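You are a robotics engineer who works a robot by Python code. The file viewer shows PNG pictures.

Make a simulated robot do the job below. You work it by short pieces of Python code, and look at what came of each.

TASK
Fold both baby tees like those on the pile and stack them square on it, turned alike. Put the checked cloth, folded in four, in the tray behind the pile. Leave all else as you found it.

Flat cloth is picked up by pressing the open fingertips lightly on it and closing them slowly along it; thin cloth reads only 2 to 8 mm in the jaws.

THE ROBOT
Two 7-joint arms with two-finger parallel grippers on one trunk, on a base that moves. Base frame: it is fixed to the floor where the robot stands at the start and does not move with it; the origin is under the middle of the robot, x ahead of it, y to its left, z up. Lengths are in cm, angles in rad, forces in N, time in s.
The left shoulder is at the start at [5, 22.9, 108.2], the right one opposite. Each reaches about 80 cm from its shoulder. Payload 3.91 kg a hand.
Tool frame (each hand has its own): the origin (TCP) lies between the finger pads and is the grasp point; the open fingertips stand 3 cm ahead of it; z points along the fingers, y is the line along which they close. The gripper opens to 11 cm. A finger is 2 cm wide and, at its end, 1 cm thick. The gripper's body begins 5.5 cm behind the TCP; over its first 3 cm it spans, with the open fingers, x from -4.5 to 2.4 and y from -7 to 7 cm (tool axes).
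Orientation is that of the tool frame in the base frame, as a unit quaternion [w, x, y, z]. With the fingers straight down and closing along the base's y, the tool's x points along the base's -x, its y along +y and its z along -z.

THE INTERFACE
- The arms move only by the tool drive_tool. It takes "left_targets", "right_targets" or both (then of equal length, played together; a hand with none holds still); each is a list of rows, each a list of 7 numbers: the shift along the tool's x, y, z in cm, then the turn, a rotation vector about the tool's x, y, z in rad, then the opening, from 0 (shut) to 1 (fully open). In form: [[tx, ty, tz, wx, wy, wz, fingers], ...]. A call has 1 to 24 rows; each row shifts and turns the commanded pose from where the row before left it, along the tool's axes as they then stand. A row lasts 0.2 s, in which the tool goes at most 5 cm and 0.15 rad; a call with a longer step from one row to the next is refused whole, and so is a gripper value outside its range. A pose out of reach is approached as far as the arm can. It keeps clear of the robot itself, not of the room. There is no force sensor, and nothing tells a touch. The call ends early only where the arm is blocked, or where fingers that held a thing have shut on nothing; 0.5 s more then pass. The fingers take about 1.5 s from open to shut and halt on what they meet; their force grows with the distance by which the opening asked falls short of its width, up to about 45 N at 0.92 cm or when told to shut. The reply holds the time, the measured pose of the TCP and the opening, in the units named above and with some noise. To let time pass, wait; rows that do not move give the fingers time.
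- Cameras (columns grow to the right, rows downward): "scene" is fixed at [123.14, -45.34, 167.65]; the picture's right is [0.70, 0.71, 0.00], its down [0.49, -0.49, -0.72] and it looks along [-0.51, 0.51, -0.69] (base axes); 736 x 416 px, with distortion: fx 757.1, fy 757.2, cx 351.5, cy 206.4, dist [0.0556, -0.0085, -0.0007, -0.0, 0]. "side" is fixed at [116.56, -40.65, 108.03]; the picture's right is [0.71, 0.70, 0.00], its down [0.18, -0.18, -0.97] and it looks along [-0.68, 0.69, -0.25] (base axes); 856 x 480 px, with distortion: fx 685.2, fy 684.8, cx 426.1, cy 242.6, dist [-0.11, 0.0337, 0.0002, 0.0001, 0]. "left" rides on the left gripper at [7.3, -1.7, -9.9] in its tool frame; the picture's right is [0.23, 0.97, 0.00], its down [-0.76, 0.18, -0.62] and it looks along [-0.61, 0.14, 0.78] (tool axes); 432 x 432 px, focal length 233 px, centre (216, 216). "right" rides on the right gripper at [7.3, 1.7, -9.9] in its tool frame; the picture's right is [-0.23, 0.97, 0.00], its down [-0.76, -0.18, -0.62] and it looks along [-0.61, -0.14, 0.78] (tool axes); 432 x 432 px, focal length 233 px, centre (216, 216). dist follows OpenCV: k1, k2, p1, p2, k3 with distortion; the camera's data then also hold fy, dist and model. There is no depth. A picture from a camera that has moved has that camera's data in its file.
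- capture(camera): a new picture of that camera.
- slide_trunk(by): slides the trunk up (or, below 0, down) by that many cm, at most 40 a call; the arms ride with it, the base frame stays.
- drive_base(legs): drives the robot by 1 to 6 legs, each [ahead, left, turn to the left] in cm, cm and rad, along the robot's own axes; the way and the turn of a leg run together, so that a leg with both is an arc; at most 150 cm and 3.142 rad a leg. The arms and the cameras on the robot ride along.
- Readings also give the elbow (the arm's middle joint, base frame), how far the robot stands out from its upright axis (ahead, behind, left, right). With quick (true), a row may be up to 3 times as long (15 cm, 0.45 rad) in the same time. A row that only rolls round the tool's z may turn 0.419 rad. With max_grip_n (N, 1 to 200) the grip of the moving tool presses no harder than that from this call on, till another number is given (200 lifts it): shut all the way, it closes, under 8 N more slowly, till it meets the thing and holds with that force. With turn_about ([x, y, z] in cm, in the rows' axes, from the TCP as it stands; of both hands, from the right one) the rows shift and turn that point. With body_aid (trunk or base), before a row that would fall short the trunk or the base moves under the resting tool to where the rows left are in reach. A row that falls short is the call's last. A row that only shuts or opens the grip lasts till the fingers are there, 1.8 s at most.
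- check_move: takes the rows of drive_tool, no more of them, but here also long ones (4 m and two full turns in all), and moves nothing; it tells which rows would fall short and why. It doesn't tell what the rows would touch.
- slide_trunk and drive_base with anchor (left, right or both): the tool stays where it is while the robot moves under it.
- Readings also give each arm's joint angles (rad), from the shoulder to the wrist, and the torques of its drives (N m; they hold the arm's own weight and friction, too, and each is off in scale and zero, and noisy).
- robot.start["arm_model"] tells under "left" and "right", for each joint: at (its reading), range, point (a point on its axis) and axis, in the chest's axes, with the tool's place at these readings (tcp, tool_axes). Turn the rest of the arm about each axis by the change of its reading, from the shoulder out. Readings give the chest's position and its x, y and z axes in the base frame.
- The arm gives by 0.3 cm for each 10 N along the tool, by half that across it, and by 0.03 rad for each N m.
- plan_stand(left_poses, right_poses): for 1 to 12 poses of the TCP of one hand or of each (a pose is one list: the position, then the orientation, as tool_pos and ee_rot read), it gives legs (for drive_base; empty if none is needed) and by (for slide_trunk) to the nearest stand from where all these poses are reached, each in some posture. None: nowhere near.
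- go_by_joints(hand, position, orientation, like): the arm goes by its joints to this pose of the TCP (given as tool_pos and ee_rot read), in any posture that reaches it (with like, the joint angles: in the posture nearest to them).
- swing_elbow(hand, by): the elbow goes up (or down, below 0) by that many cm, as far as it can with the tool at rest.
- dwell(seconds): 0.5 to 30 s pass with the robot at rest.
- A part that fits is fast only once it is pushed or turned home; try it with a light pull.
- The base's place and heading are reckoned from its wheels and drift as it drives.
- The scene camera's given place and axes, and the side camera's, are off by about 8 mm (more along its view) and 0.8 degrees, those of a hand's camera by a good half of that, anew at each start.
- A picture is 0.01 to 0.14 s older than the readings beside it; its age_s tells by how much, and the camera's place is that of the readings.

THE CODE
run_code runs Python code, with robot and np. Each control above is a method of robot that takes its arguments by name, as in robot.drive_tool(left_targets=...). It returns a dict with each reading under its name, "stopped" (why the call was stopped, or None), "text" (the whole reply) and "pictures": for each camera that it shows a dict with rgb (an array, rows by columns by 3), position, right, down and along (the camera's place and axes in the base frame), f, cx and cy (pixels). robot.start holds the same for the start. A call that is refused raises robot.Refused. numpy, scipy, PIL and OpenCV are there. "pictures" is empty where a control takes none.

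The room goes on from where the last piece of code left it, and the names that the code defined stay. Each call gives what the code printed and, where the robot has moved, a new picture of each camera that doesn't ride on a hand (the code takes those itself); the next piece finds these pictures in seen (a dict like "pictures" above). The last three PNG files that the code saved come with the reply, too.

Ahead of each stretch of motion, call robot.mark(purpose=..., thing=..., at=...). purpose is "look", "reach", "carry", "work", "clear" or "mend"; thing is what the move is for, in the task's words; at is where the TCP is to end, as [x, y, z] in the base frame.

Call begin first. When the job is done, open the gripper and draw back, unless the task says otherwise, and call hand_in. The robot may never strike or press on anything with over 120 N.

Request:
begin()

```text
The code runs in /workdir/runs/start0.
clock: 0.0
left_tool_pos: [41.47, 33.78, 98.97]
left_ee_rot: [-0.002, -0.004, 1.0, -0.002]
left_opening: 11.01
left_joint angles: [-0.518, 2.166, 0.532, 1.873, 2.049, -1.367, 0.565]
left_joint torques: [8.68, 6.68, 4.75, -3.12, -0.14, -0.02, 0.1]
left_elbow: [15.5, 48.0, 123.2]
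right_tool_pos: [41.28, -3.85, 100.9]
right_ee_rot: [-0.002, -0.003, 1.0, 0.002]
right_opening: 11.01
right_joint angles: [1.726, 0.372, -1.384, 1.73, -1.382, 1.782, -1.756]
right_joint torques: [15.29, -0.45, 8.23, 0.67, -0.23, 0.19, -0.18]
right_elbow: [34.2, -32.3, 113.1]
trunk travel left (down, up): [-30.2, 20.1]
robot x, y, heading: [0.18, -0.35, 0.0]
stands out: [46.0, 30.0, 55.0, 38.0]
chest position: [-0.02, -0.0, 108.21]
chest axes: [[1.0, 0.0, 0.0], [0.0, 1.0, 0.0], [0.0, 0.0, 1.0]]
at 0 s; pictures: scene, side
```

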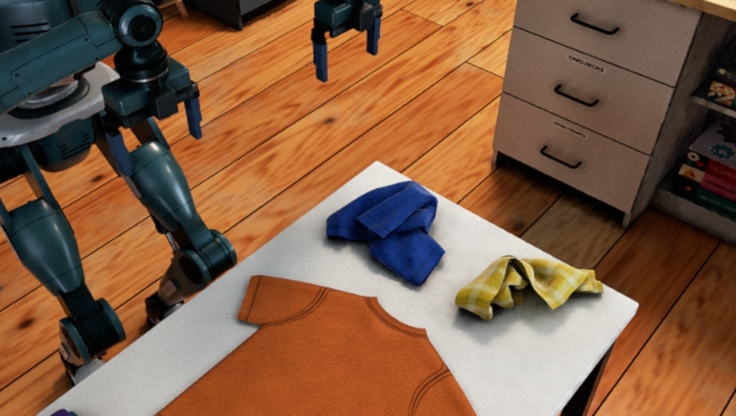

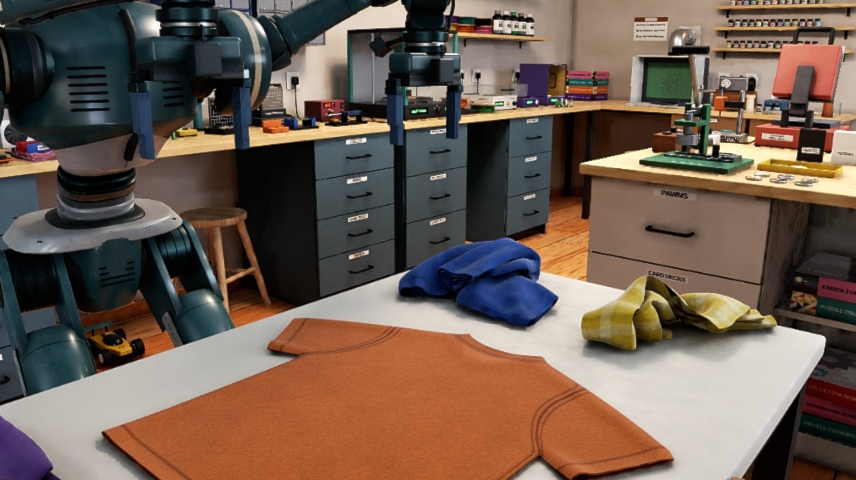

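```python
from PIL import Image
import cv2
print(robot.start.keys())
def save(p,name,s=1):
    im=Image.fromarray(p['rgb'])
    if s!=1: im=im.resize((int(im.width*s),int(im.height*s)),Image.LANCZOS)
    im.save(name)
P={}
for c in ['left','right']:
    r=robot.capture(camera=c)
    P[c]=r['pictures'][c]
    save(P[c],c+'.png',2)
    print({k:v for k,v in P[c].items() if k!='rgb'})
print(r['text'])
print(robot.start['arm_model'])
print({k:v for k,v in robot.start['pictures']['scene'].items() if k!='rgb'})
```

```text
dict_keys(['stopped', 'text', 'clock', 'left_tool_pos', 'left_ee_rot', 'left_opening', 'left_joint angles', 'left_joint torques', 'left_elbow', 'right_tool_pos', 'right_ee_rot', 'right_opening', 'right_joint angles', 'right_joint torques', 'right_elbow', 'trunk travel left (down, up)', 'robot x, y, heading', 'stands out', 'chest position', 'chest axes', 'pictures', 'arm_model'])
{'position': array([ 34.2 ,  32.18, 108.78]), 'right': array([-0.2363,  0.9716, -0.0028]), 'down': array([0.7617, 0.1871, 0.6204]), 'along': array([ 0.6033,  0.1444, -0.7843]), 'f': 233.3, 'cx': 216.0, 'cy': 216.0, 'age_s': 0.032}
{'position': array([ 34.  ,  -2.12, 110.88]), 'right': array([0.2208, 0.9754, 0.0026]), 'down': array([ 0.7645, -0.1748,  0.6205]), 'along': array([ 0.6056, -0.1351, -0.7842]), 'f': 233.3, 'cx': 216.0, 'cy': 216.0, 'age_s': 0.015}
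taken
{'left': {'at': [-0.51784, 2.16613, 0.5325, 1.87361, 2.04937, -1.36729, 0.56601], 'range': [[-1.15192, 2.96706], [-0.40143, 2.56563], [-2.56563, 2.56563], [0.03491, 2.51327], [-2.86234, 2.86234], [-2.00713, 2.00713], [-3.00197, 3.00197]], 'point': [[5.0, 16.46, 0.0], [5.0, 22.9, 0.0], [7.58, 30.6, 4.53], [15.52, 48.0, 14.98], [24.59, 44.43, 13.92], [41.53, 33.85, 9.76], [41.51, 33.83, 4.26]], 'axis': [[0.0, -1.0, 0.0], [0.8689, 0.0, -0.495], [-0.2776, -0.8279, -0.4873], [0.088, 0.4832, -0.8711], [-0.8303, 0.5186, 0.2038], [-0.529, -0.8486, 0.0045], [0.0038, 0.0029, 1.0]], 'slides': [False, False, False, False, False, False, False], 'tcp': [41.46, 33.79, -9.24], 'tool_axes': [[-1.0, -0.0087, 0.0038], [-0.0087, 1.0, -0.0029], [-0.0038, -0.0029, -1.0]]}, 'right': {'at': [1.72543, 0.37193, -1.38317, 1.7291, -1.3816, 1.78285, -1.75563], 'range': [[-1.15192, 2.96706], [-0.40143, 2.56563], [-2.56563, 2.56563], [0.03491, 2.51327], [-2.86234, 2.86234], [-2.00713, 2.00713], [-3.00197, 3.00197]], 'point': [[5.0, -16.46, 0.0], [5.0, -22.9, 0.0], [13.56, -26.28, 1.33], [34.18, -32.34, 4.93], [37.78, -23.54, 7.34], [41.35, -3.93, 11.69], [41.33, -3.91, 6.19]], 'axis': [[0.0, -1.0, 0.0], [0.154, 0.0, -0.9881], [0.9205, -0.3634, 0.1435], [-0.2183, -0.1737, 0.9603], [0.1749, 0.9611, 0.2137], [-0.984, 0.1781, 0.0045], [-0.0038, 0.0041, -1.0]], 'slides': [False, False, False, False, False, False, False], 'tcp': [41.28, -3.85, -7.31], 'tool_axes': [[-1.0, -0.0059, 0.0038], [-0.0059, 1.0, 0.0041], [-0.0038, 0.0041, -1.0]]}}
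{'position': array([123.14, -45.34, 167.65]), 'right': array([0.7044, 0.7098, 0.    ]), 'down': array([ 0.4897, -0.486 , -0.7239]), 'along': array([-0.5138,  0.5099, -0.6899]), 'f': 757.1, 'cx': 351.5, 'cy': 206.4, 'fy': 757.2, 'dist': array([ 0.0556, -0.0085, -0.0007, -0.    ,  0.    ]), 'model': 'radial', 'age_s': 0.118}
at 0 s; pictures: left.png, right.png
```

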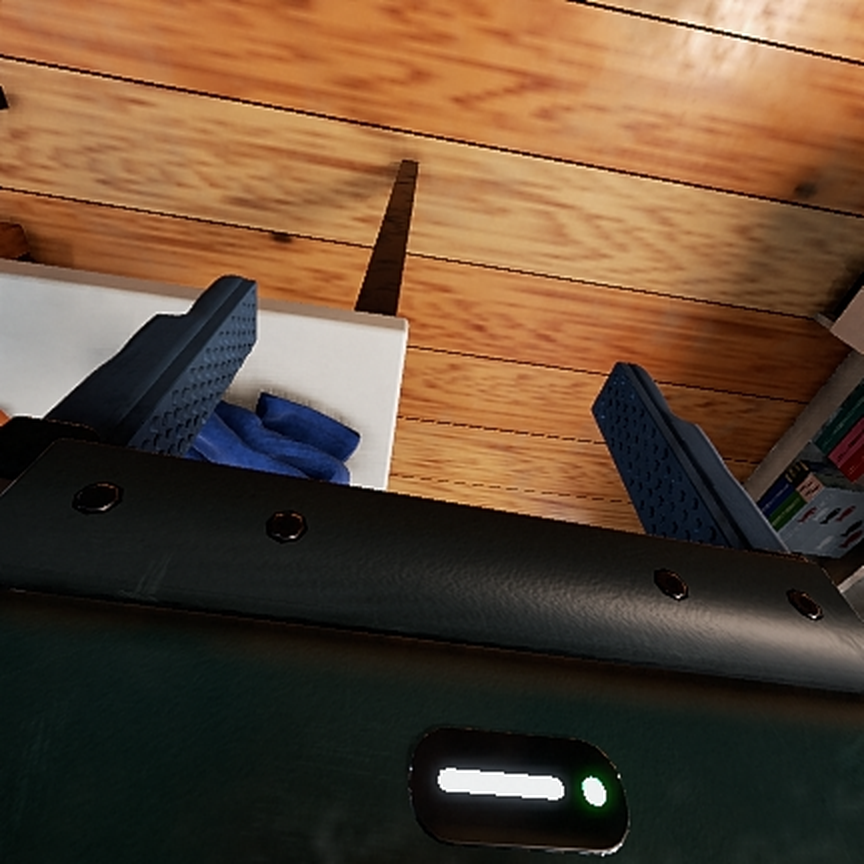

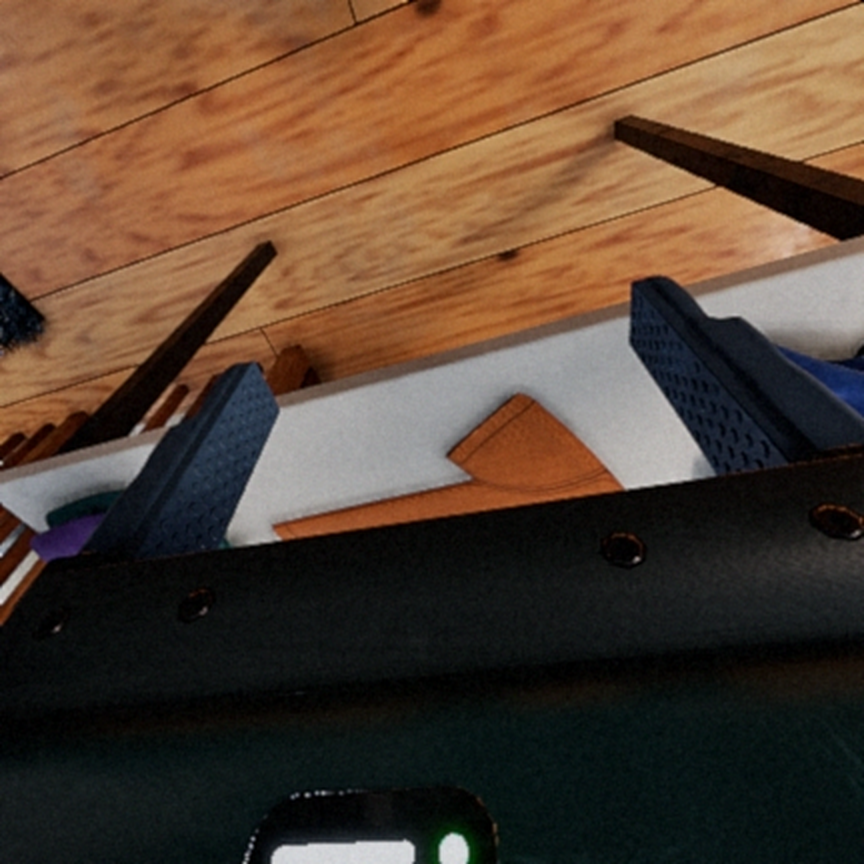

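```python
S0=robot.start['pictures']
save(S0['scene'],'scene.png',2); save(S0['side'],'side.png',2)
def ray(p,uv):
    uv=np.array(uv,float).reshape(-1,2)
    K=np.array([[p['f'],0,p['cx']],[0,p.get('fy',p['f']),p['cy']],[0,0,1]])
    d=np.array(p.get('dist',np.zeros(5)),float)
    n=cv2.undistortPoints(uv.reshape(-1,1,2),K,d).reshape(-1,2)
    r=n[:,:1]*np.array(p['right'])+n[:,1:]*np.array(p['down'])+np.array(p['along'])
    return r/np.linalg.norm(r,axis=1,keepdims=True)
def onz(p,uv,z):
    r=ray(p,uv); o=np.array(p['position'])
    return o+r*((z-o[2])/r[:,2])[:,None]
def proj(p,X):
    X=np.array(X,float).reshape(-1,3)-np.array(p['position'])
    c=np.stack([X@np.array(p['right']),X@np.array(p['down']),X@np.array(p['along'])],1)
    K=np.array([[p['f'],0,p['cx']],[0,p.get('fy',p['f']),p['cy']],[0,0,1]])
    d=np.array(p.get('dist',np.zeros(5)),float)
    x=c[:,0]/c[:,2]; y=c[:,1]/c[:,2]; r2=x*x+y*y
    k=1+d[0]*r2+d[1]*r2*r2+d[4]*r2**3
    xd=x*k+2*d[2]*x*y+d[3]*(r2+2*x*x); yd=y*k+d[2]*(r2+2*y*y)+2*d[3]*x*y
    uv=np.stack([K[0,0]*xd+K[0,2],K[1,1]*yd+K[1,2]],1)
    uv[(c[:,2]<=0.1)|(r2>4)]=-1e4
    return uv
def tri(obs):
    A=np.zeros((3,3));b=np.zeros(3);L=[]
    for p,uv in obs:
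        r=ray(p,uv)[0];o=np.array(p['position']);M=np.eye(3)-np.outer(r,r);A+=M;b+=M@o;L.append((M,o))
    X=np.linalg.solve(A,b)
    return X,[round(float(np.linalg.norm(M@(X-o))),2) for M,o in L]
np.set_printoptions(precision=2,suppress=True)
for a,b in [((638,304),(825,337)),((252,276),(296,318)),((237,319),(267,347)),((376,297),(469,334)),((426,329),(543,357))]:
    print(tri([(S0['scene'],a),(S0['side'],b)]))
print(tri([(S0['scene'],(377,161)),(P['left'],(203.5,160))]))
print(tri([(S0['scene'],(252,276)),(S0['side'],(296,318)),(P['right'],(261,197))]))
```

```text
(array([101.86,  33.37,  81.31]), [0.67, 0.67])
(array([60.13, -3.25, 82.54]), [0.27, 0.27])
(array([65.04, -9.91, 82.8 ]), [0.29, 0.29])
(array([75.58,  6.77, 82.35]), [0.07, 0.07])
(array([84.23,  7.45, 82.36]), [0.33, 0.33])
(array([49.53, 34.06, 76.13]), [0.27, 0.27])
(array([56.39, -0.42, 79.51]), [1.58, 1.18, 0.89])
at 0 s; pictures: scene.png, side.png
```

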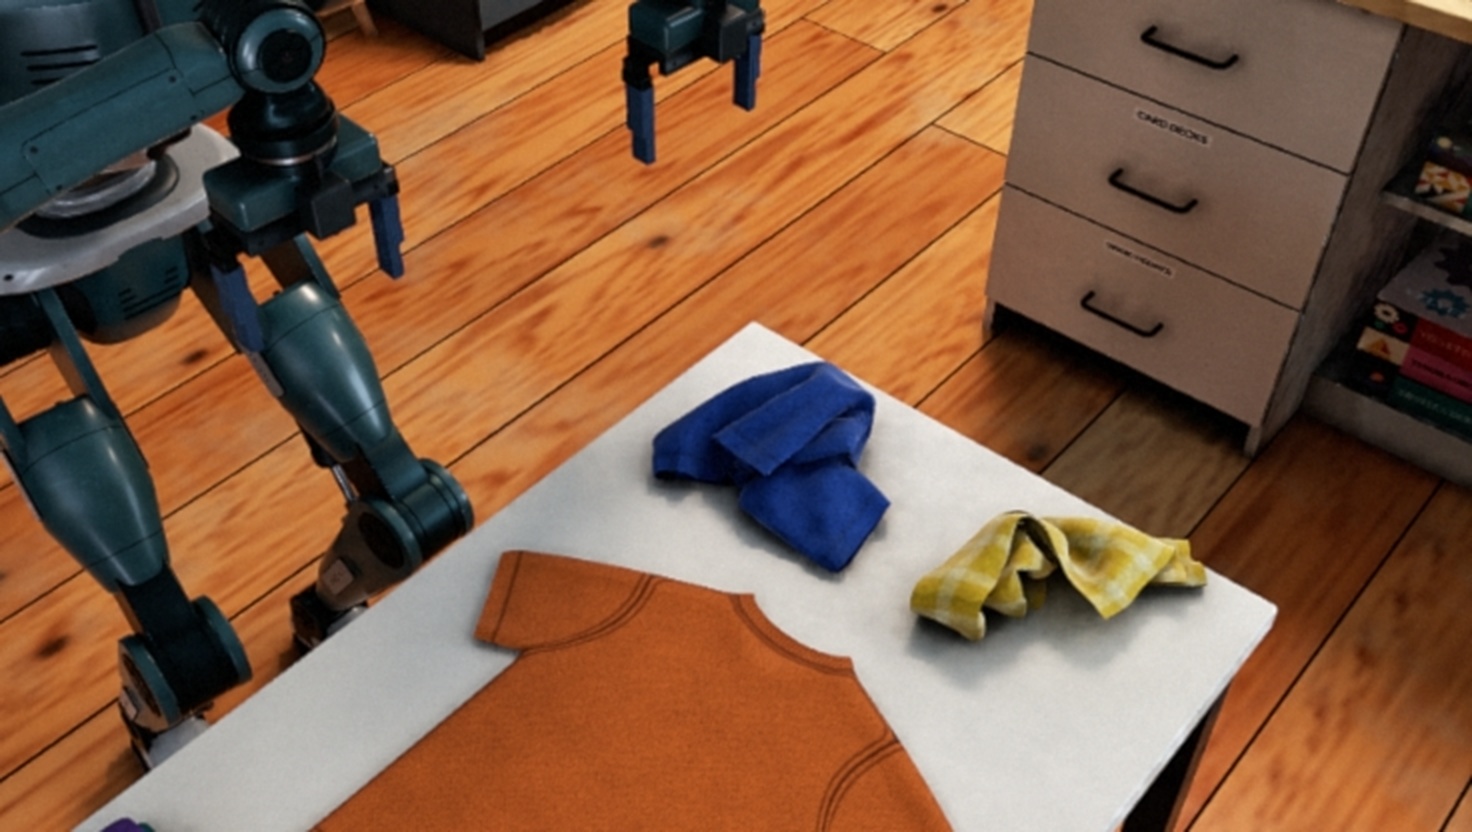

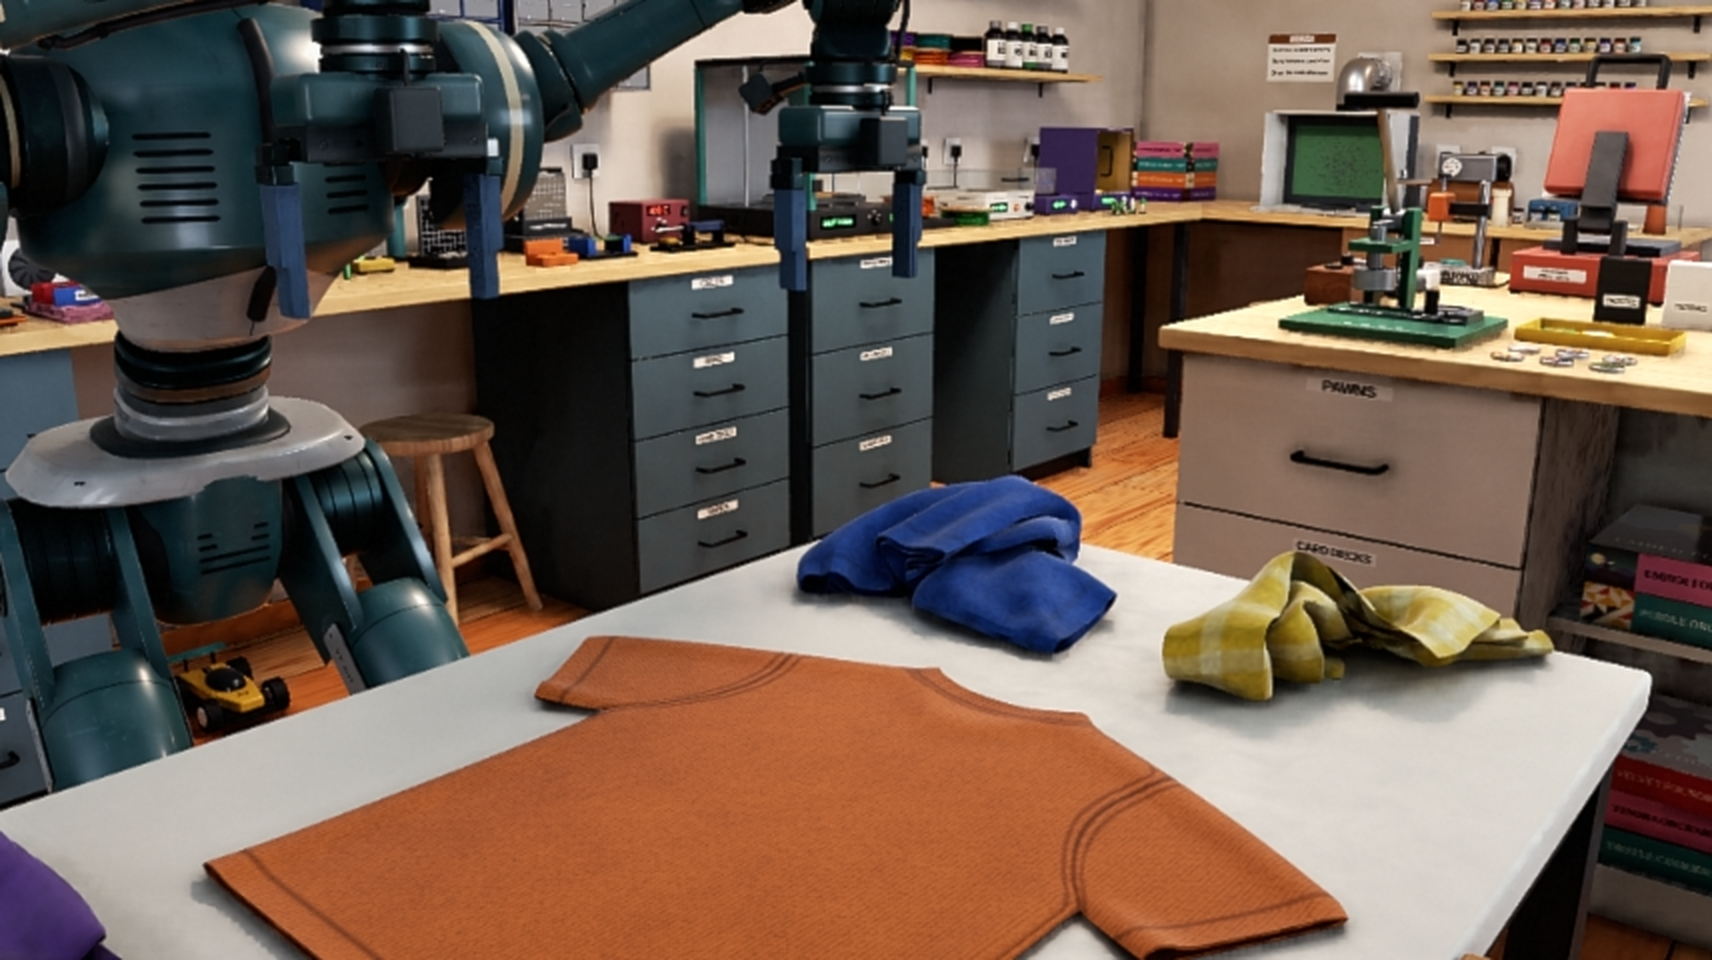

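```python
from scipy.spatial.transform import Rotation as Rot, Slerp
import pickle, time
def q2R(q): return Rot.from_quat([q[1],q[2],q[3],q[0]])
def R2q(R):
    q=R.as_quat(); return [float(q[3]),float(q[0]),float(q[1]),float(q[2])]
RD=Rot.from_matrix(np.array([[-1,0,0],[0,1,0],[0,0,-1.]]))
def ori(yaw=0,tilt=0,tdir=0):
    """fingers down, turned by yaw (deg) about base z; then fingers leaned by tilt deg toward azimuth tdir (deg)"""
    a=np.radians(tdir); ax=np.array([np.sin(a),-np.cos(a),0])
    return Rot.from_rotvec(ax*np.radians(tilt))*Rot.from_euler('z',yaw,degrees=True)*RD
ST={'r':robot.start}
def upd(r):
    if 'left_tool_pos' in r: ST['r']=r
    return r
def pose(h):
    r=ST['r']; return np.array(r[h+'_tool_pos'],float), q2R(r[h+'_ee_rot'])
def status():
    r=ST['r']
    for h in ['left','right']:
        p,R=pose(h); m=R.as_matrix()
        print(h,p,'z',m[:,2],'y',m[:,1],'open',r[h+'_opening'],'elbow',r[h+'_elbow'],'q',r[h+'_joint angles'])
    print('t',r['clock'],'base',r['robot x, y, heading'],'chest',r['chest position'],'out',r['stands out'],'stopped',r['stopped'])
def rows_from(p0,R0,poses):
    rows=[]
    for p,R,g in poses:
        d=R0.inv().apply(np.array(p,float)-p0); w=(R0.inv()*R).as_rotvec()
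        rows.append([float(x) for x in d]+[float(x) for x in w]+[float(np.clip(g,0,1))])
        p0=np.array(p,float);R0=R
    return rows
p,R=pose('right')
r=robot.check_move(right_targets=rows_from(p,R,[([54,-38,124],ori(0),1)]))
print(r['text'])
print(robot.plan_stand(right_poses=[[95,-15,79]+R2q(ori(0))],left_poses=[[95,15,79]+R2q(ori(0))])['text'])
for x in [60,65,70,75,80]:
    print(x,robot.check_move(right_targets=rows_from(p,R,[([x,-15,80],ori(0),1)]))['text'])
```

```text
right hand would fall short: row 1 (row 1: joint 6, 7 at its end (1 is at the shoulder); short by 4.4 cm and 0.0 rad; the last pose is in reach with the trunk moved by 15.0 cm; with body_aid the robot looks for a place from which the rows are in reach)
legs: [[37.5, 0.0, 0.0]]
by: -10.0
60 every row is in reach
65 every row is in reach
70 right hand would fall short: row 1 (row 1: the arm is stretched; short by 6.3 cm and 0.0 rad; no clear posture reaches the last pose from here; it does with the base 10.0 cm ahead and 0.0 to the left; with body_aid the robot looks for a place from which the rows are in reach)
75 right hand would fall short: row 1 (row 1: the arm is stretched; short by 12.2 cm and 0.0 rad; no clear posture reaches the last pose from here; it does with the base 20.0 cm ahead and 0.0 to the left; with body_aid the robot looks for a place from which the rows are in reach)
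80 right hand would fall short: row 1 (row 1: the arm is stretched; short by 17.8 cm and 0.0 rad; no clear posture reaches the last pose from here; it does with the base 20.0 cm ahead and 0.0 to the left; with body_aid the robot looks for a place from which the rows are in reach)
at 0 s; pictures: scene, side
```

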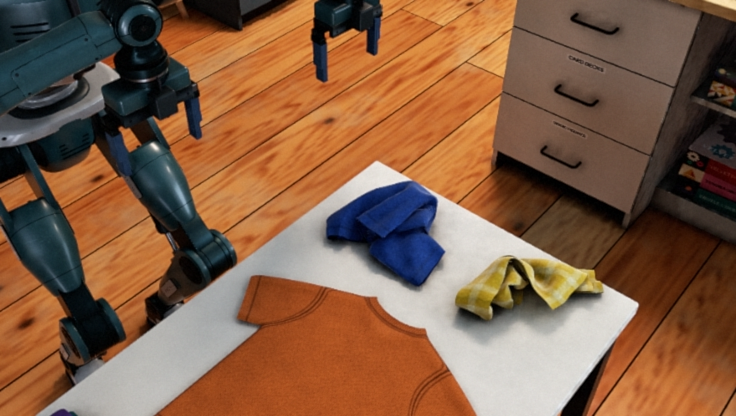

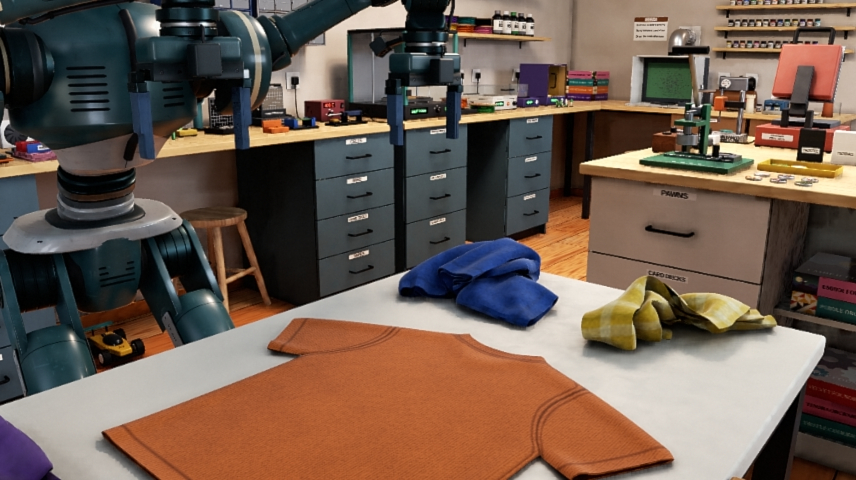

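```python
from scipy.optimize import least_squares
from scipy.interpolate import CubicSpline, PchipInterpolator
AM=robot.start['arm_model']
def rod(a,t):
    K=np.array([[0,-a[2],a[1]],[a[2],0,-a[0]],[-a[1],a[0],0]]); return np.eye(3)+np.sin(t)*K+(1-np.cos(t))*K@K
def fk(h,q,full=False):
    m=AM[h]; R=np.eye(3); t=np.zeros(3); pts=[];axs=[]
    for i in range(7):
        a=np.array(m['axis'][i]); a=a/np.linalg.norm(a); c=np.array(m['point'][i])
        pts.append(R@c+t); axs.append(R@a)
        Ri=rod(a,q[i]-m['at'][i]); t=t+R@(c-Ri@c); R=R@Ri
    p=R@np.array(m['tcp'])+t; Rt=R@np.array(m['tool_axes']).T
    return (p,Rt,np.array(pts),np.array(axs)) if full else (p,Rt)
print(fk('right',robot.start['right_joint angles'])[0]+robot.start['chest position'])
def path(h,wps,start=None,v=4.0,w=0.13,g0=None,rnd=3.0,n=None,ease=True):
    """wps: list of (pos,R,open). Polyline with rounded corners, sampled to rows. returns list of poses"""
    p0,R0=start if start is not None else pose(h)
    g0=GR[h] if g0 is None else g0
    Ps=[np.array(p0,float)]+[np.array(x[0],float) for x in wps]; Rs=[R0]+[x[1] for x in wps]; Gs=[g0]+[x[2] for x in wps]
    seg=[max(np.linalg.norm(Ps[i+1]-Ps[i])/v,(Rs[i].inv()*Rs[i+1]).magnitude()/w,1e-3) for i in range(len(wps))]
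    T=np.r_[0,np.cumsum(seg)]; Ps=np.array(Ps)
    sl=Slerp(T,Rot.concatenate(Rs))
    def lin(t): return np.array([np.interp(t,T,Ps[:,k]) for k in range(3)])
    def pos(t):
        for i in range(1,len(T)-1):
            d=min(rnd/v,seg[i-1]/2,seg[i]/2)
            if d>1e-6 and abs(t-T[i])<d:
                u=(t-T[i]+d)/(2*d); return (1-u)**2*lin(T[i]-d)+2*u*(1-u)*Ps[i]+u*u*lin(T[i]+d)
        return lin(t)
    N=n or int(np.ceil(T[-1]+(1 if ease else 0)))
    N=max(N,1)
    wt=np.ones(N)
    if ease and N>=3: wt[0]=wt[-1]=0.5
    ts=np.minimum(np.cumsum(wt)/wt.sum()*T[-1],T[-1])
    return [(pos(t),sl(t),float(np.interp(t,T,Gs))) for t in ts]
GR={'left':1.0,'right':1.0}
def chk(L=None,R=None):
    kw={}
    for h,ps in (('left',L),('right',R)):
        if ps:
            if len(ps)>24: ps=[ps[int(round(i))] for i in np.linspace(0,len(ps)-1,24)]
            kw[h+'_targets']=rows_from(*pose(h),ps)
    return robot.check_move(**kw)['text']
def go(L=None,R=None,**opt):
    n=max(len(L or []),len(R or []))
    d={}
    for h,ps in (('left',L),('right',R)):
        if ps: d[h]=list(ps)+[ps[-1]]*(n-len(ps))
    k=int(np.ceil(n/24)); m=int(np.ceil(n/k))
    st={h:pose(h) for h in d}
    for i in range(0,n,m):
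        kw={h+'_targets':rows_from(*st[h],d[h][i:i+m]) for h in d}
        r=upd(robot.drive_tool(**kw,**opt))
        for h in d:
            e=d[h][min(i+m,n)-1]; GR[h]=e[2]; st[h]=pose(h)
        err={h:float(np.linalg.norm(pose(h)[0]-d[h][min(i+m,n)-1][0])) for h in d}
        if r['stopped'] or max(err.values())>1.5:
            print('STOP',r['stopped'],err,r['text'][:600]); return False
    return True
def cap(c,name=None,s=2,flip=True):
    p=robot.capture(camera=c)['pictures'][c]
    if name:
        im=Image.fromarray(p['rgb']); im=im.resize((im.width*s,im.height*s),Image.LANCZOS); im.save(name)
    return p
for pos,o in [([48,-38,112],ori(0)),([48,-38,116],ori(0,10)),([50,-38,118],ori(0,15)),([50,-38,116],ori(10,10))]:
    print(pos,chk(R=path('right',[(pos,o,1)])))
```

```text
[ 41.25  -3.84 100.89]
[48, -38, 112] every row is in reach
[48, -38, 116] every row is in reach
[50, -38, 118] every row is in reach
[50, -38, 116] every row is in reach
at 0 s; pictures: scene, side
```

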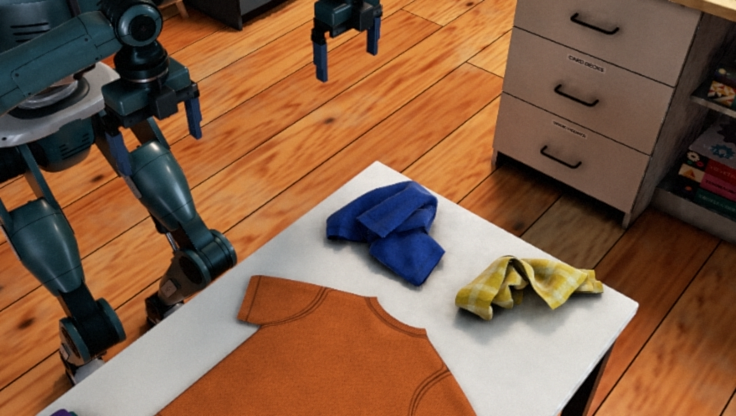

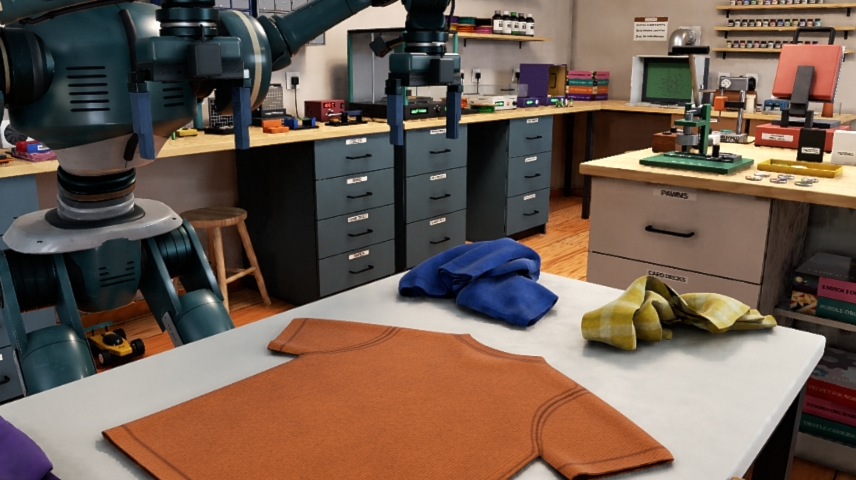

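```python
print(onz(S0['side'],[(50,470),(0,415)],80),onz(S0['scene'],[(62,410)],80))
tgt=[54,-42,114]
ps=path('right',[(tgt,ori(0,6),1)])
print(chk(R=ps))
robot.mark(purpose='look',thing='the pile and the tray',at=tgt)
go(R=ps); status()
P['r1']=cap('right','right.png')
```

```text
[[ 67.74 -30.14  80.  ]
 [ 56.16 -30.72  80.  ]] [[ 58.59 -34.2   80.  ]]
every row is in reach
left [41.47 33.79 98.97] z [-0. -0. -1.] y [-0.01  1.   -0.  ] open 11.01 elbow [15.5, 48.0, 123.2] q [-0.517, 2.166, 0.532, 1.873, 2.049, -1.368, 0.565]
right [ 53.96 -42.01 114.04] z [ 0.1  0.  -1. ] y [-0.  1.  0.] open 11.01 elbow [25.59, -43.6, 118.7] q [2.039, 0.796, -1.534, 0.915, -1.545, 1.962, -3.014]
t 2.9 base [0.18, -0.35, 0.0] chest [-0.02, 0.01, 108.19] out [58.0, 30.0, 55.0, 50.0] stopped None
at 3 s; pictures: scene, side, right.png
```

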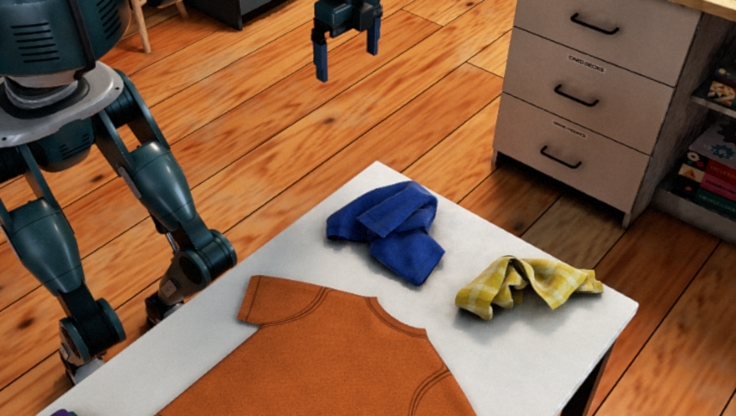

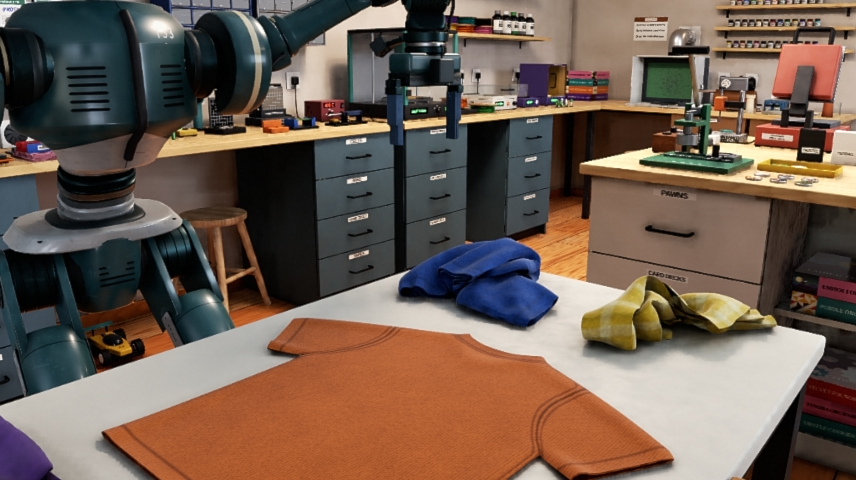

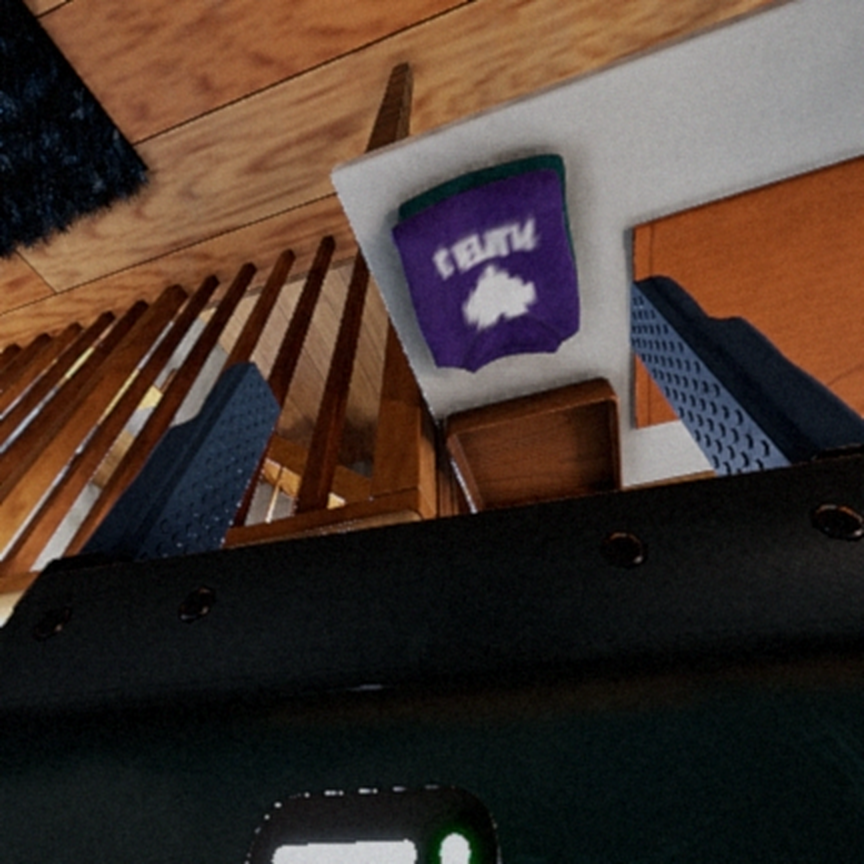

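```python
def capn(c,n=6):
    ps=[robot.capture(camera=c)['pictures'][c] for i in range(n)]
    p=dict(ps[-1]); p['rgb']=np.clip(np.mean([q['rgb'].astype(float) for q in ps],0),0,255).astype(np.uint8)
    for k in ['position','right','down','along']: p[k]=np.mean([q[k] for q in ps],0)
    return p
def crop(p,box,s,name,gamma=1.0,step=10):
    x0,y0,x1,y1=box
    a=p['rgb'][y0:y1,x0:x1].astype(float)/255
    a=(a**gamma*255).astype(np.uint8)
    a=cv2.resize(a,None,fx=s,fy=s,interpolation=cv2.INTER_CUBIC)
    a=np.ascontiguousarray(a)
    for x in range((x0//step+1)*step,x1,step):
        X=int((x-x0+0.5)*s); cv2.line(a,(X,0),(X,8),(0,255,0),1)
        if x%(2*step)==0: cv2.putText(a,str(x),(X-12,20),0,0.4,(0,255,0),1)
    for y in range((y0//step+1)*step,y1,step):
        Y=int((y-y0+0.5)*s); cv2.line(a,(0,Y),(8,Y),(0,255,0),1)
        if y%(2*step)==0: cv2.putText(a,str(y),(10,Y+4),0,0.4,(0,255,0),1)
    Image.fromarray(a).save(name)
P['r1']=capn('right',8)
print(ST['r']['clock'],robot.capture(camera='right')['text'])
crop(P['r1'],(150,50,350,270),5,'a.png',0.7)
crop(P['right'],(100,130,380,290),4,'b.png',0.8)
```

```text
2.9 taken
at 3 s; pictures: a.png, b.png
```

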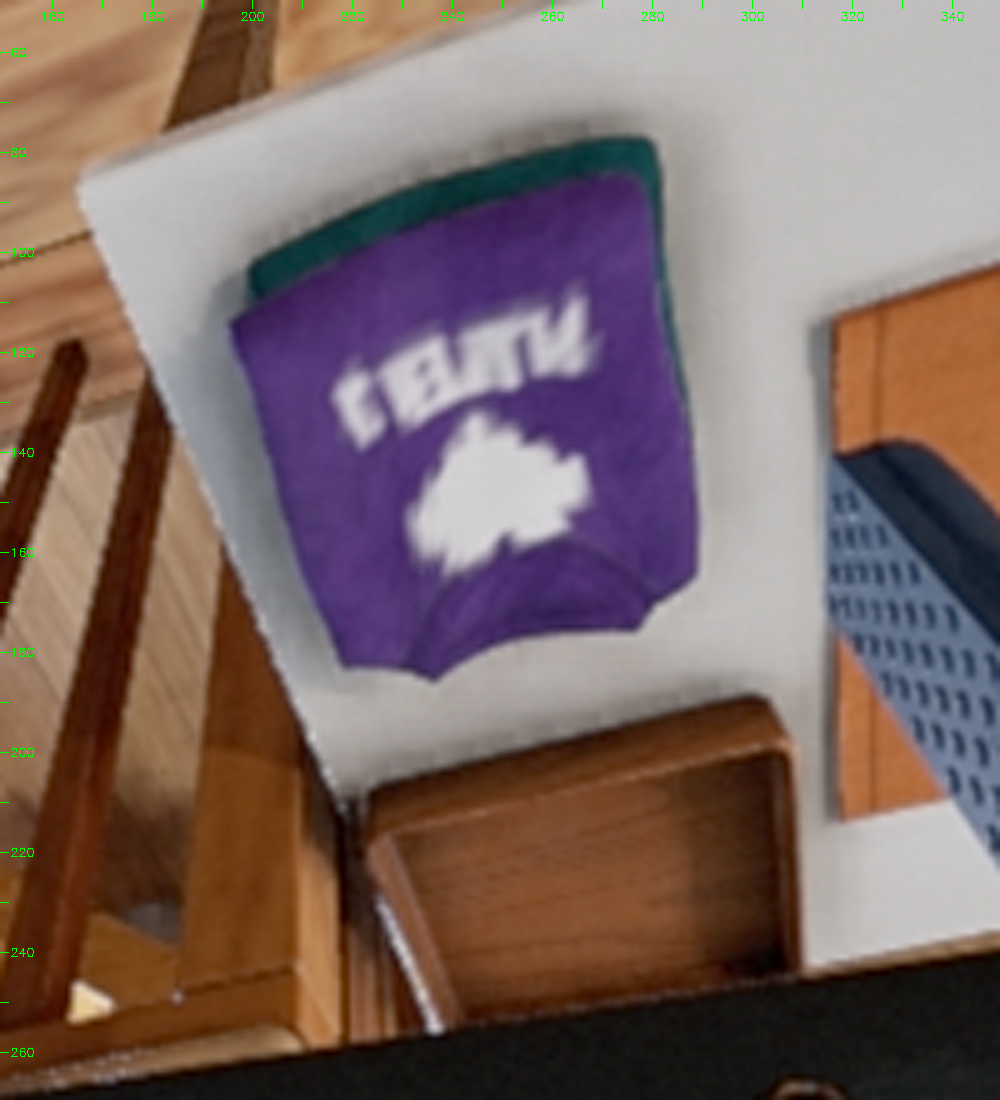

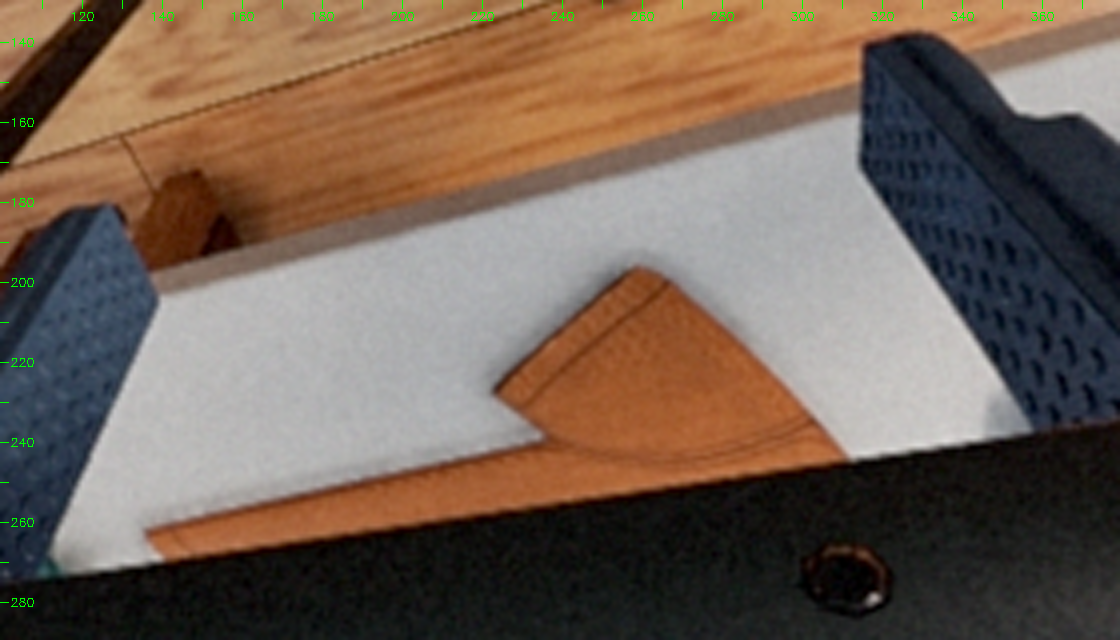

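```python
P['sc']=capn('scene',6); P['sd']=capn('side',6); P['l0']=capn('left',6)
def patches(items,name,r=14,s=8,cols=5):
    tiles=[]
    for p,uv,lab in items:
        M=np.array([[1/s,0,uv[0]-r+0.5/s],[0,1/s,uv[1]-r+0.5/s]])
        t=cv2.warpAffine(p['rgb'],M,(2*r*s,2*r*s),flags=cv2.INTER_CUBIC|cv2.WARP_INVERSE_MAP)
        c=r*s
        for d in (-1,1):
            cv2.line(t,(c+d*6,c),(c+d*20,c),(0,255,0),1); cv2.line(t,(c,c+d*6),(c,c+d*20),(0,255,0),1)
        cv2.putText(t,lab,(3,14),0,0.45,(255,0,255),1); cv2.rectangle(t,(0,0),(2*c-1,2*c-1),(0,0,0),1)
        tiles.append(t)
    while len(tiles)%cols: tiles.append(tiles[0]*0)
    Image.fromarray(np.vstack([np.hstack(tiles[i:i+cols]) for i in range(0,len(tiles),cols)])).save(name)
OB={'A':{'sc':(252,275.5),'sd':(293.5,318),'right':(259.3,196)},
'B':{'sc':(237,319),'sd':(267,347),'right':(223.3,227)},
'C':{'sc':(261,325),'sd':(301,355),'right':(236,239)},
'D':{'sd':(102,432),'right':(135.5,261.5),'r1':(316,113.5)},
'E':{'sc':(376.5,297),'sd':(469,334)},'F':{'sc':(426,329),'sd':(543,357)},
'T1':{'sc':(638,304),'sd':(825,337)},'T2':{'sc':(377,161),'l0':(203.5,160)}}
it=[(P[c],uv,k+' '+c) for k in OB for c,uv in OB[k].items()]
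patches(it,'a.png')
def tips(h,r):
    p=np.array(r[h+'_tool_pos']);R=q2R(r[h+'_ee_rot']);o=r[h+'_opening']/2+0.5
    return p+R.apply([[0,-o,3],[0,o,3]])
it=[]
for c in ['scene','side']:
    for h in ['left','right']:
        for X in tips(h,robot.start):
            uv=proj(S0[c],X)[0]; print(c,h,uv); it.append((S0[c],uv,c+h))
patches(it,'b.png',r=18,cols=4)
```

```text
scene left [318.39  66.98]
scene left [367.5   40.35]
scene right [123.44 158.43]
scene right [192.33 121.89]
side left [391.37 147.35]
side left [446.36 141.27]
side right [141.78 160.47]
side right [235.95 149.79]
at 3 s; pictures: a.png, b.png
```

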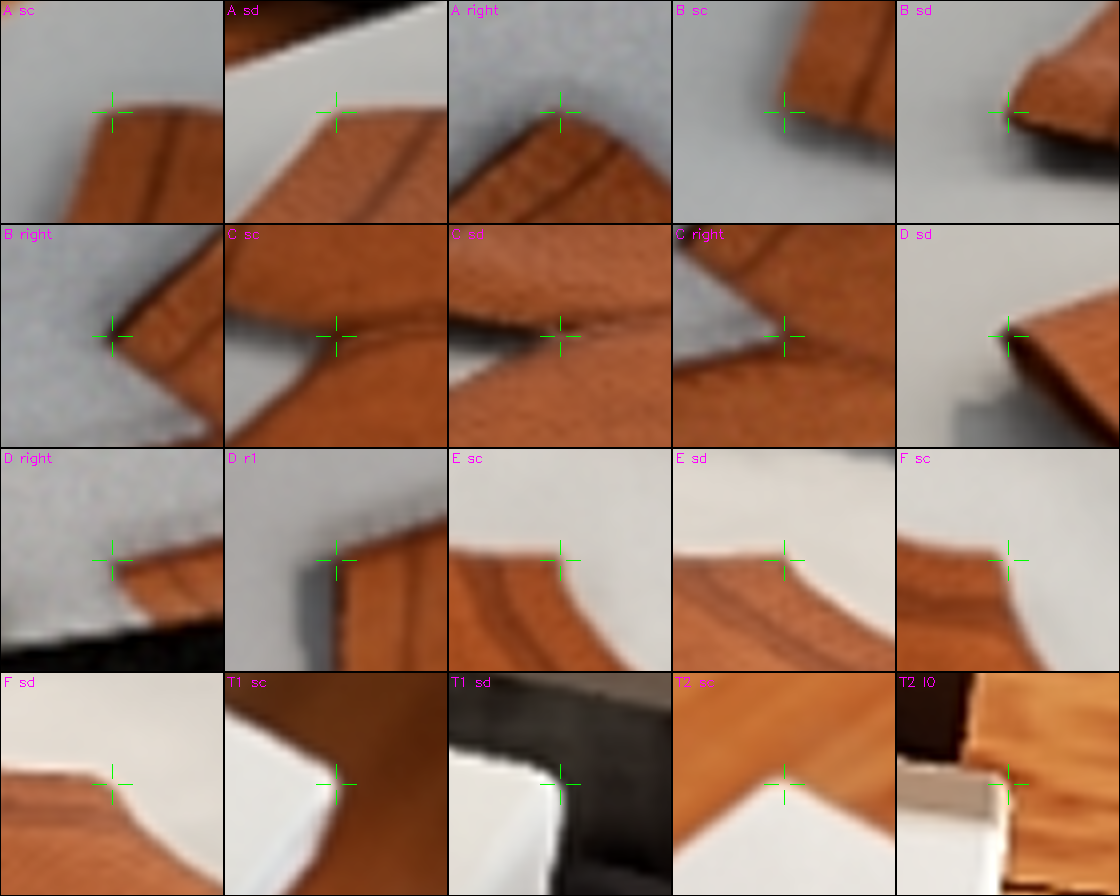

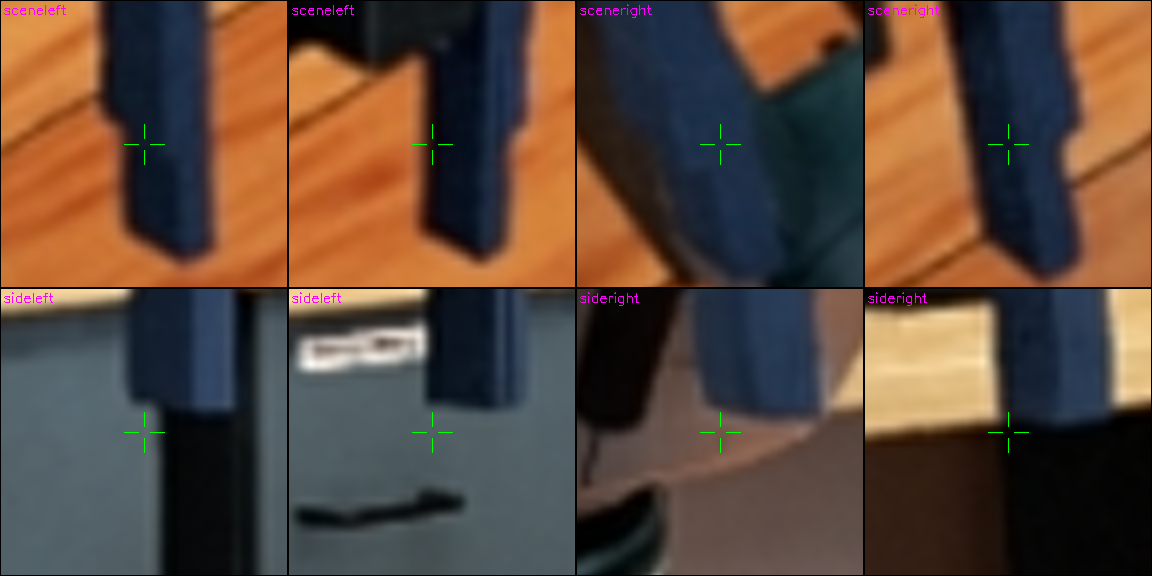

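```python
print(onz(P['l0'],[(141,118),(402,95),(205,80)],0), onz(P['right'],[(254,128),(311,63),(135,123),(213,2)],0), onz(P['sc'],[(328,121),(99,178),(50,326)],0),onz(P['r1'],[(200,33)],0))
OB={'A':{'sc':(250.6,275),'sd':(293,318),'right':(259.3,196)},
'B':{'sc':(236.3,319),'sd':(267.2,347),'right':(223.1,227)},
'C':{'sc':(260.5,325),'sd':(302,354.5),'right':(236,239)},
'D':{'sd':(102,431.3),'right':(135.5,261.8),'r1':(316,113.5)},
'E':{'sc':(376.4,296.2),'sd':(469,333.6)},'F':{'sc':(425,328.2),'sd':(542,356)},
'T1':{'sc':(639,303),'sd':(825.5,335.5)},'T2':{'sc':(377,160.3),'l0':(203.0,164.5)},
'K':{'l0':(141,118),'right':(254,128)}}
off={'scene':[(3.3,12),(4.1,11.8),(2,13.8),(3,13.1)],'side':[(4.8,-3.4),(5.6,-3.6),(5.6,-2.9),(6,-1.9)]}
TIP=[]
for c in off:
    Xs=np.vstack([tips('left',robot.start),tips('right',robot.start)])
    for i,X in enumerate(Xs): TIP.append((c,'left' if i<2 else 'right',X,proj(S0[c],X)[0]+off[c][i]))
CAMOF={'sc':'scene','sd':'side','right':'right','r1':'right','l0':'left'}
def adj(p,d):
    q=dict(p); M=np.array([p['right'],p['down'],p['along']]).T
    M2=M@Rot.from_rotvec(d[3:]).as_matrix(); q['position']=np.array(p['position'])+M@d[:3]
    q['right'],q['down'],q['along']=M2.T; return q
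names=list(OB); cams=['scene','side','left','right']
def unpack(x):
    return {c:x[6*i:6*i+6] for i,c in enumerate(cams)}, {'left':x[24:27],'right':x[27:30]}, x[30], {k:x[31+3*i:34+3*i] for i,k in enumerate(names)}
def res(x):
    D,TO,zt,X=unpack(x); r=[]
    for c in cams:
        s=1 if c in('scene','side') else 0.6
        r+=list(D[c][:3]/(s*np.array([.5,.5,1.0])))+list(D[c][3:]/(s*0.01))
    for h in TO: r+=list(TO[h]/0.25)
    for k in names:
        for c,uv in OB[k].items(): r+=list((proj(adj(P[c],D[CAMOF[c]]),X[k])[0]-uv)/0.8)
        if k in 'ABCDEF': r.append((X[k][2]-zt-0.9)/0.3)
        elif k[0]=='T': r.append((X[k][2]-zt)/0.15)
        else: r.append(X[k][2]/0.2)
    for c,h,Xt,uv in TIP: r+=list((proj(adj(S0[c],D[c]),Xt+TO[h])[0]-uv)/0.8)
    return np.array(r)
x0=np.r_[np.zeros(30),78,np.concatenate([onz(P[list(OB[k])[0]],list(OB[k].values())[0],0 if k=='K' else 79)[0] for k in names])]
so=least_squares(res,x0); D,TO,ZT,X=unpack(so.x)
cov=np.linalg.inv(so.jac.T@so.jac)
print('cost',so.cost,'zt',ZT,np.sqrt(cov[30,30])); print({c:(D[c][:3],np.degrees(D[c][3:])) for c in D},TO); print(X)
CAL=dict(D)
def ortho(p,z,xr=(45,110),yr=(-60,42),s=10,gamma=1.0,grid=True):
    xs=xr[1]-(np.arange(int((xr[1]-xr[0])*s))+.5)/s; ys=yr[1]-(np.arange(int((yr[1]-yr[0])*s))+.5)/s
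    XX,YY=np.meshgrid(xs,ys,indexing='ij')
    uv=proj(p,np.stack([XX.ravel(),YY.ravel(),np.full(XX.size,z)],1)).reshape(*XX.shape,2).astype(np.float32)
    im=cv2.remap(p['rgb'],uv[...,0],uv[...,1],cv2.INTER_CUBIC)
    if gamma!=1: im=((im/255.)**gamma*255).astype(np.uint8)
    if grid:
        for x in range(int(np.ceil(xr[0]/5))*5,int(xr[1])+1,5):
            for y in range(int(np.ceil(yr[0]/5))*5,int(yr[1])+1,5):
                c=(int((yr[1]-y)*s),int((xr[1]-x)*s)); cv2.drawMarker(im,c,(0,255,0) if (x%10 or y%10) else (255,0,255),cv2.MARKER_CROSS,5,1)
            cv2.putText(im,str(x),(2,int((xr[1]-x)*s)+4),0,0.4,(0,255,0),1)
        for y in range(int(np.ceil(yr[0]/5))*5,int(yr[1])+1,5): cv2.putText(im,str(y),(int((yr[1]-y)*s)-10,12),0,0.4,(0,255,0),1)
    return im
def sv(im,name): Image.fromarray(im).save(name)
sv(ortho(adj(P['sc'],CAL['scene']),ZT+0.8),'a.png'); sv(ortho(adj(P['r1'],CAL['right']),ZT+0.8,gamma=0.8),'b.png'); sv(ortho(adj(P['sd'],CAL['side']),ZT+0.8),'c.png')
```

```text
[[ 71.64   6.5    0.  ]
 [ 36.16 112.86  -0.  ]
 [ 50.38  31.2    0.  ]] [[ 72.48   7.65   0.  ]
 [ 52.09  32.98   0.  ]
 [ 58.08 -45.52   0.  ]
 [ 25.93  -1.08   0.  ]] [[-39.68 104.21   0.  ]
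 [-70.44  28.68   0.  ]
 [-26.09 -13.24   0.  ]] [[ 57.84 -46.75   0.  ]]
cost 12.250194455457457 zt 79.19279687019221 0.22023009005449934
{'scene': (array([-0.08, -0.51,  1.27]), array([ 0.81, -0.23, -0.03])), 'side': (array([-0.01,  0.4 ,  0.07]), array([-0.02, -0.42,  0.14])), 'left': (array([0.11, 0.17, 0.13]), array([-0.16, -0.  , -0.05])), 'right': (array([-0.48,  0.08,  0.27]), array([ 0.01, -0.17, -0.42]))} {'left': array([0.  , 0.07, 0.1 ]), 'right': array([ 0.01,  0.09, -0.05])}
{'A': array([55.21, -0.64, 80.11]), 'B': array([60.41, -7.41, 80.15]), 'C': array([63.82, -5.62, 79.96]), 'D': array([ 65.64, -25.95,  80.23]), 'E': array([71.77, 10.19, 79.88]), 'F': array([80.83, 10.8 , 79.91]), 'T1': array([99.71, 37.54, 79.26]), 'T2': array([48.89, 33.96, 79.2 ]), 'K': array([72.24,  6.6 , -0.01])}
at 3 s; pictures: a.png, b.png, c.png
```

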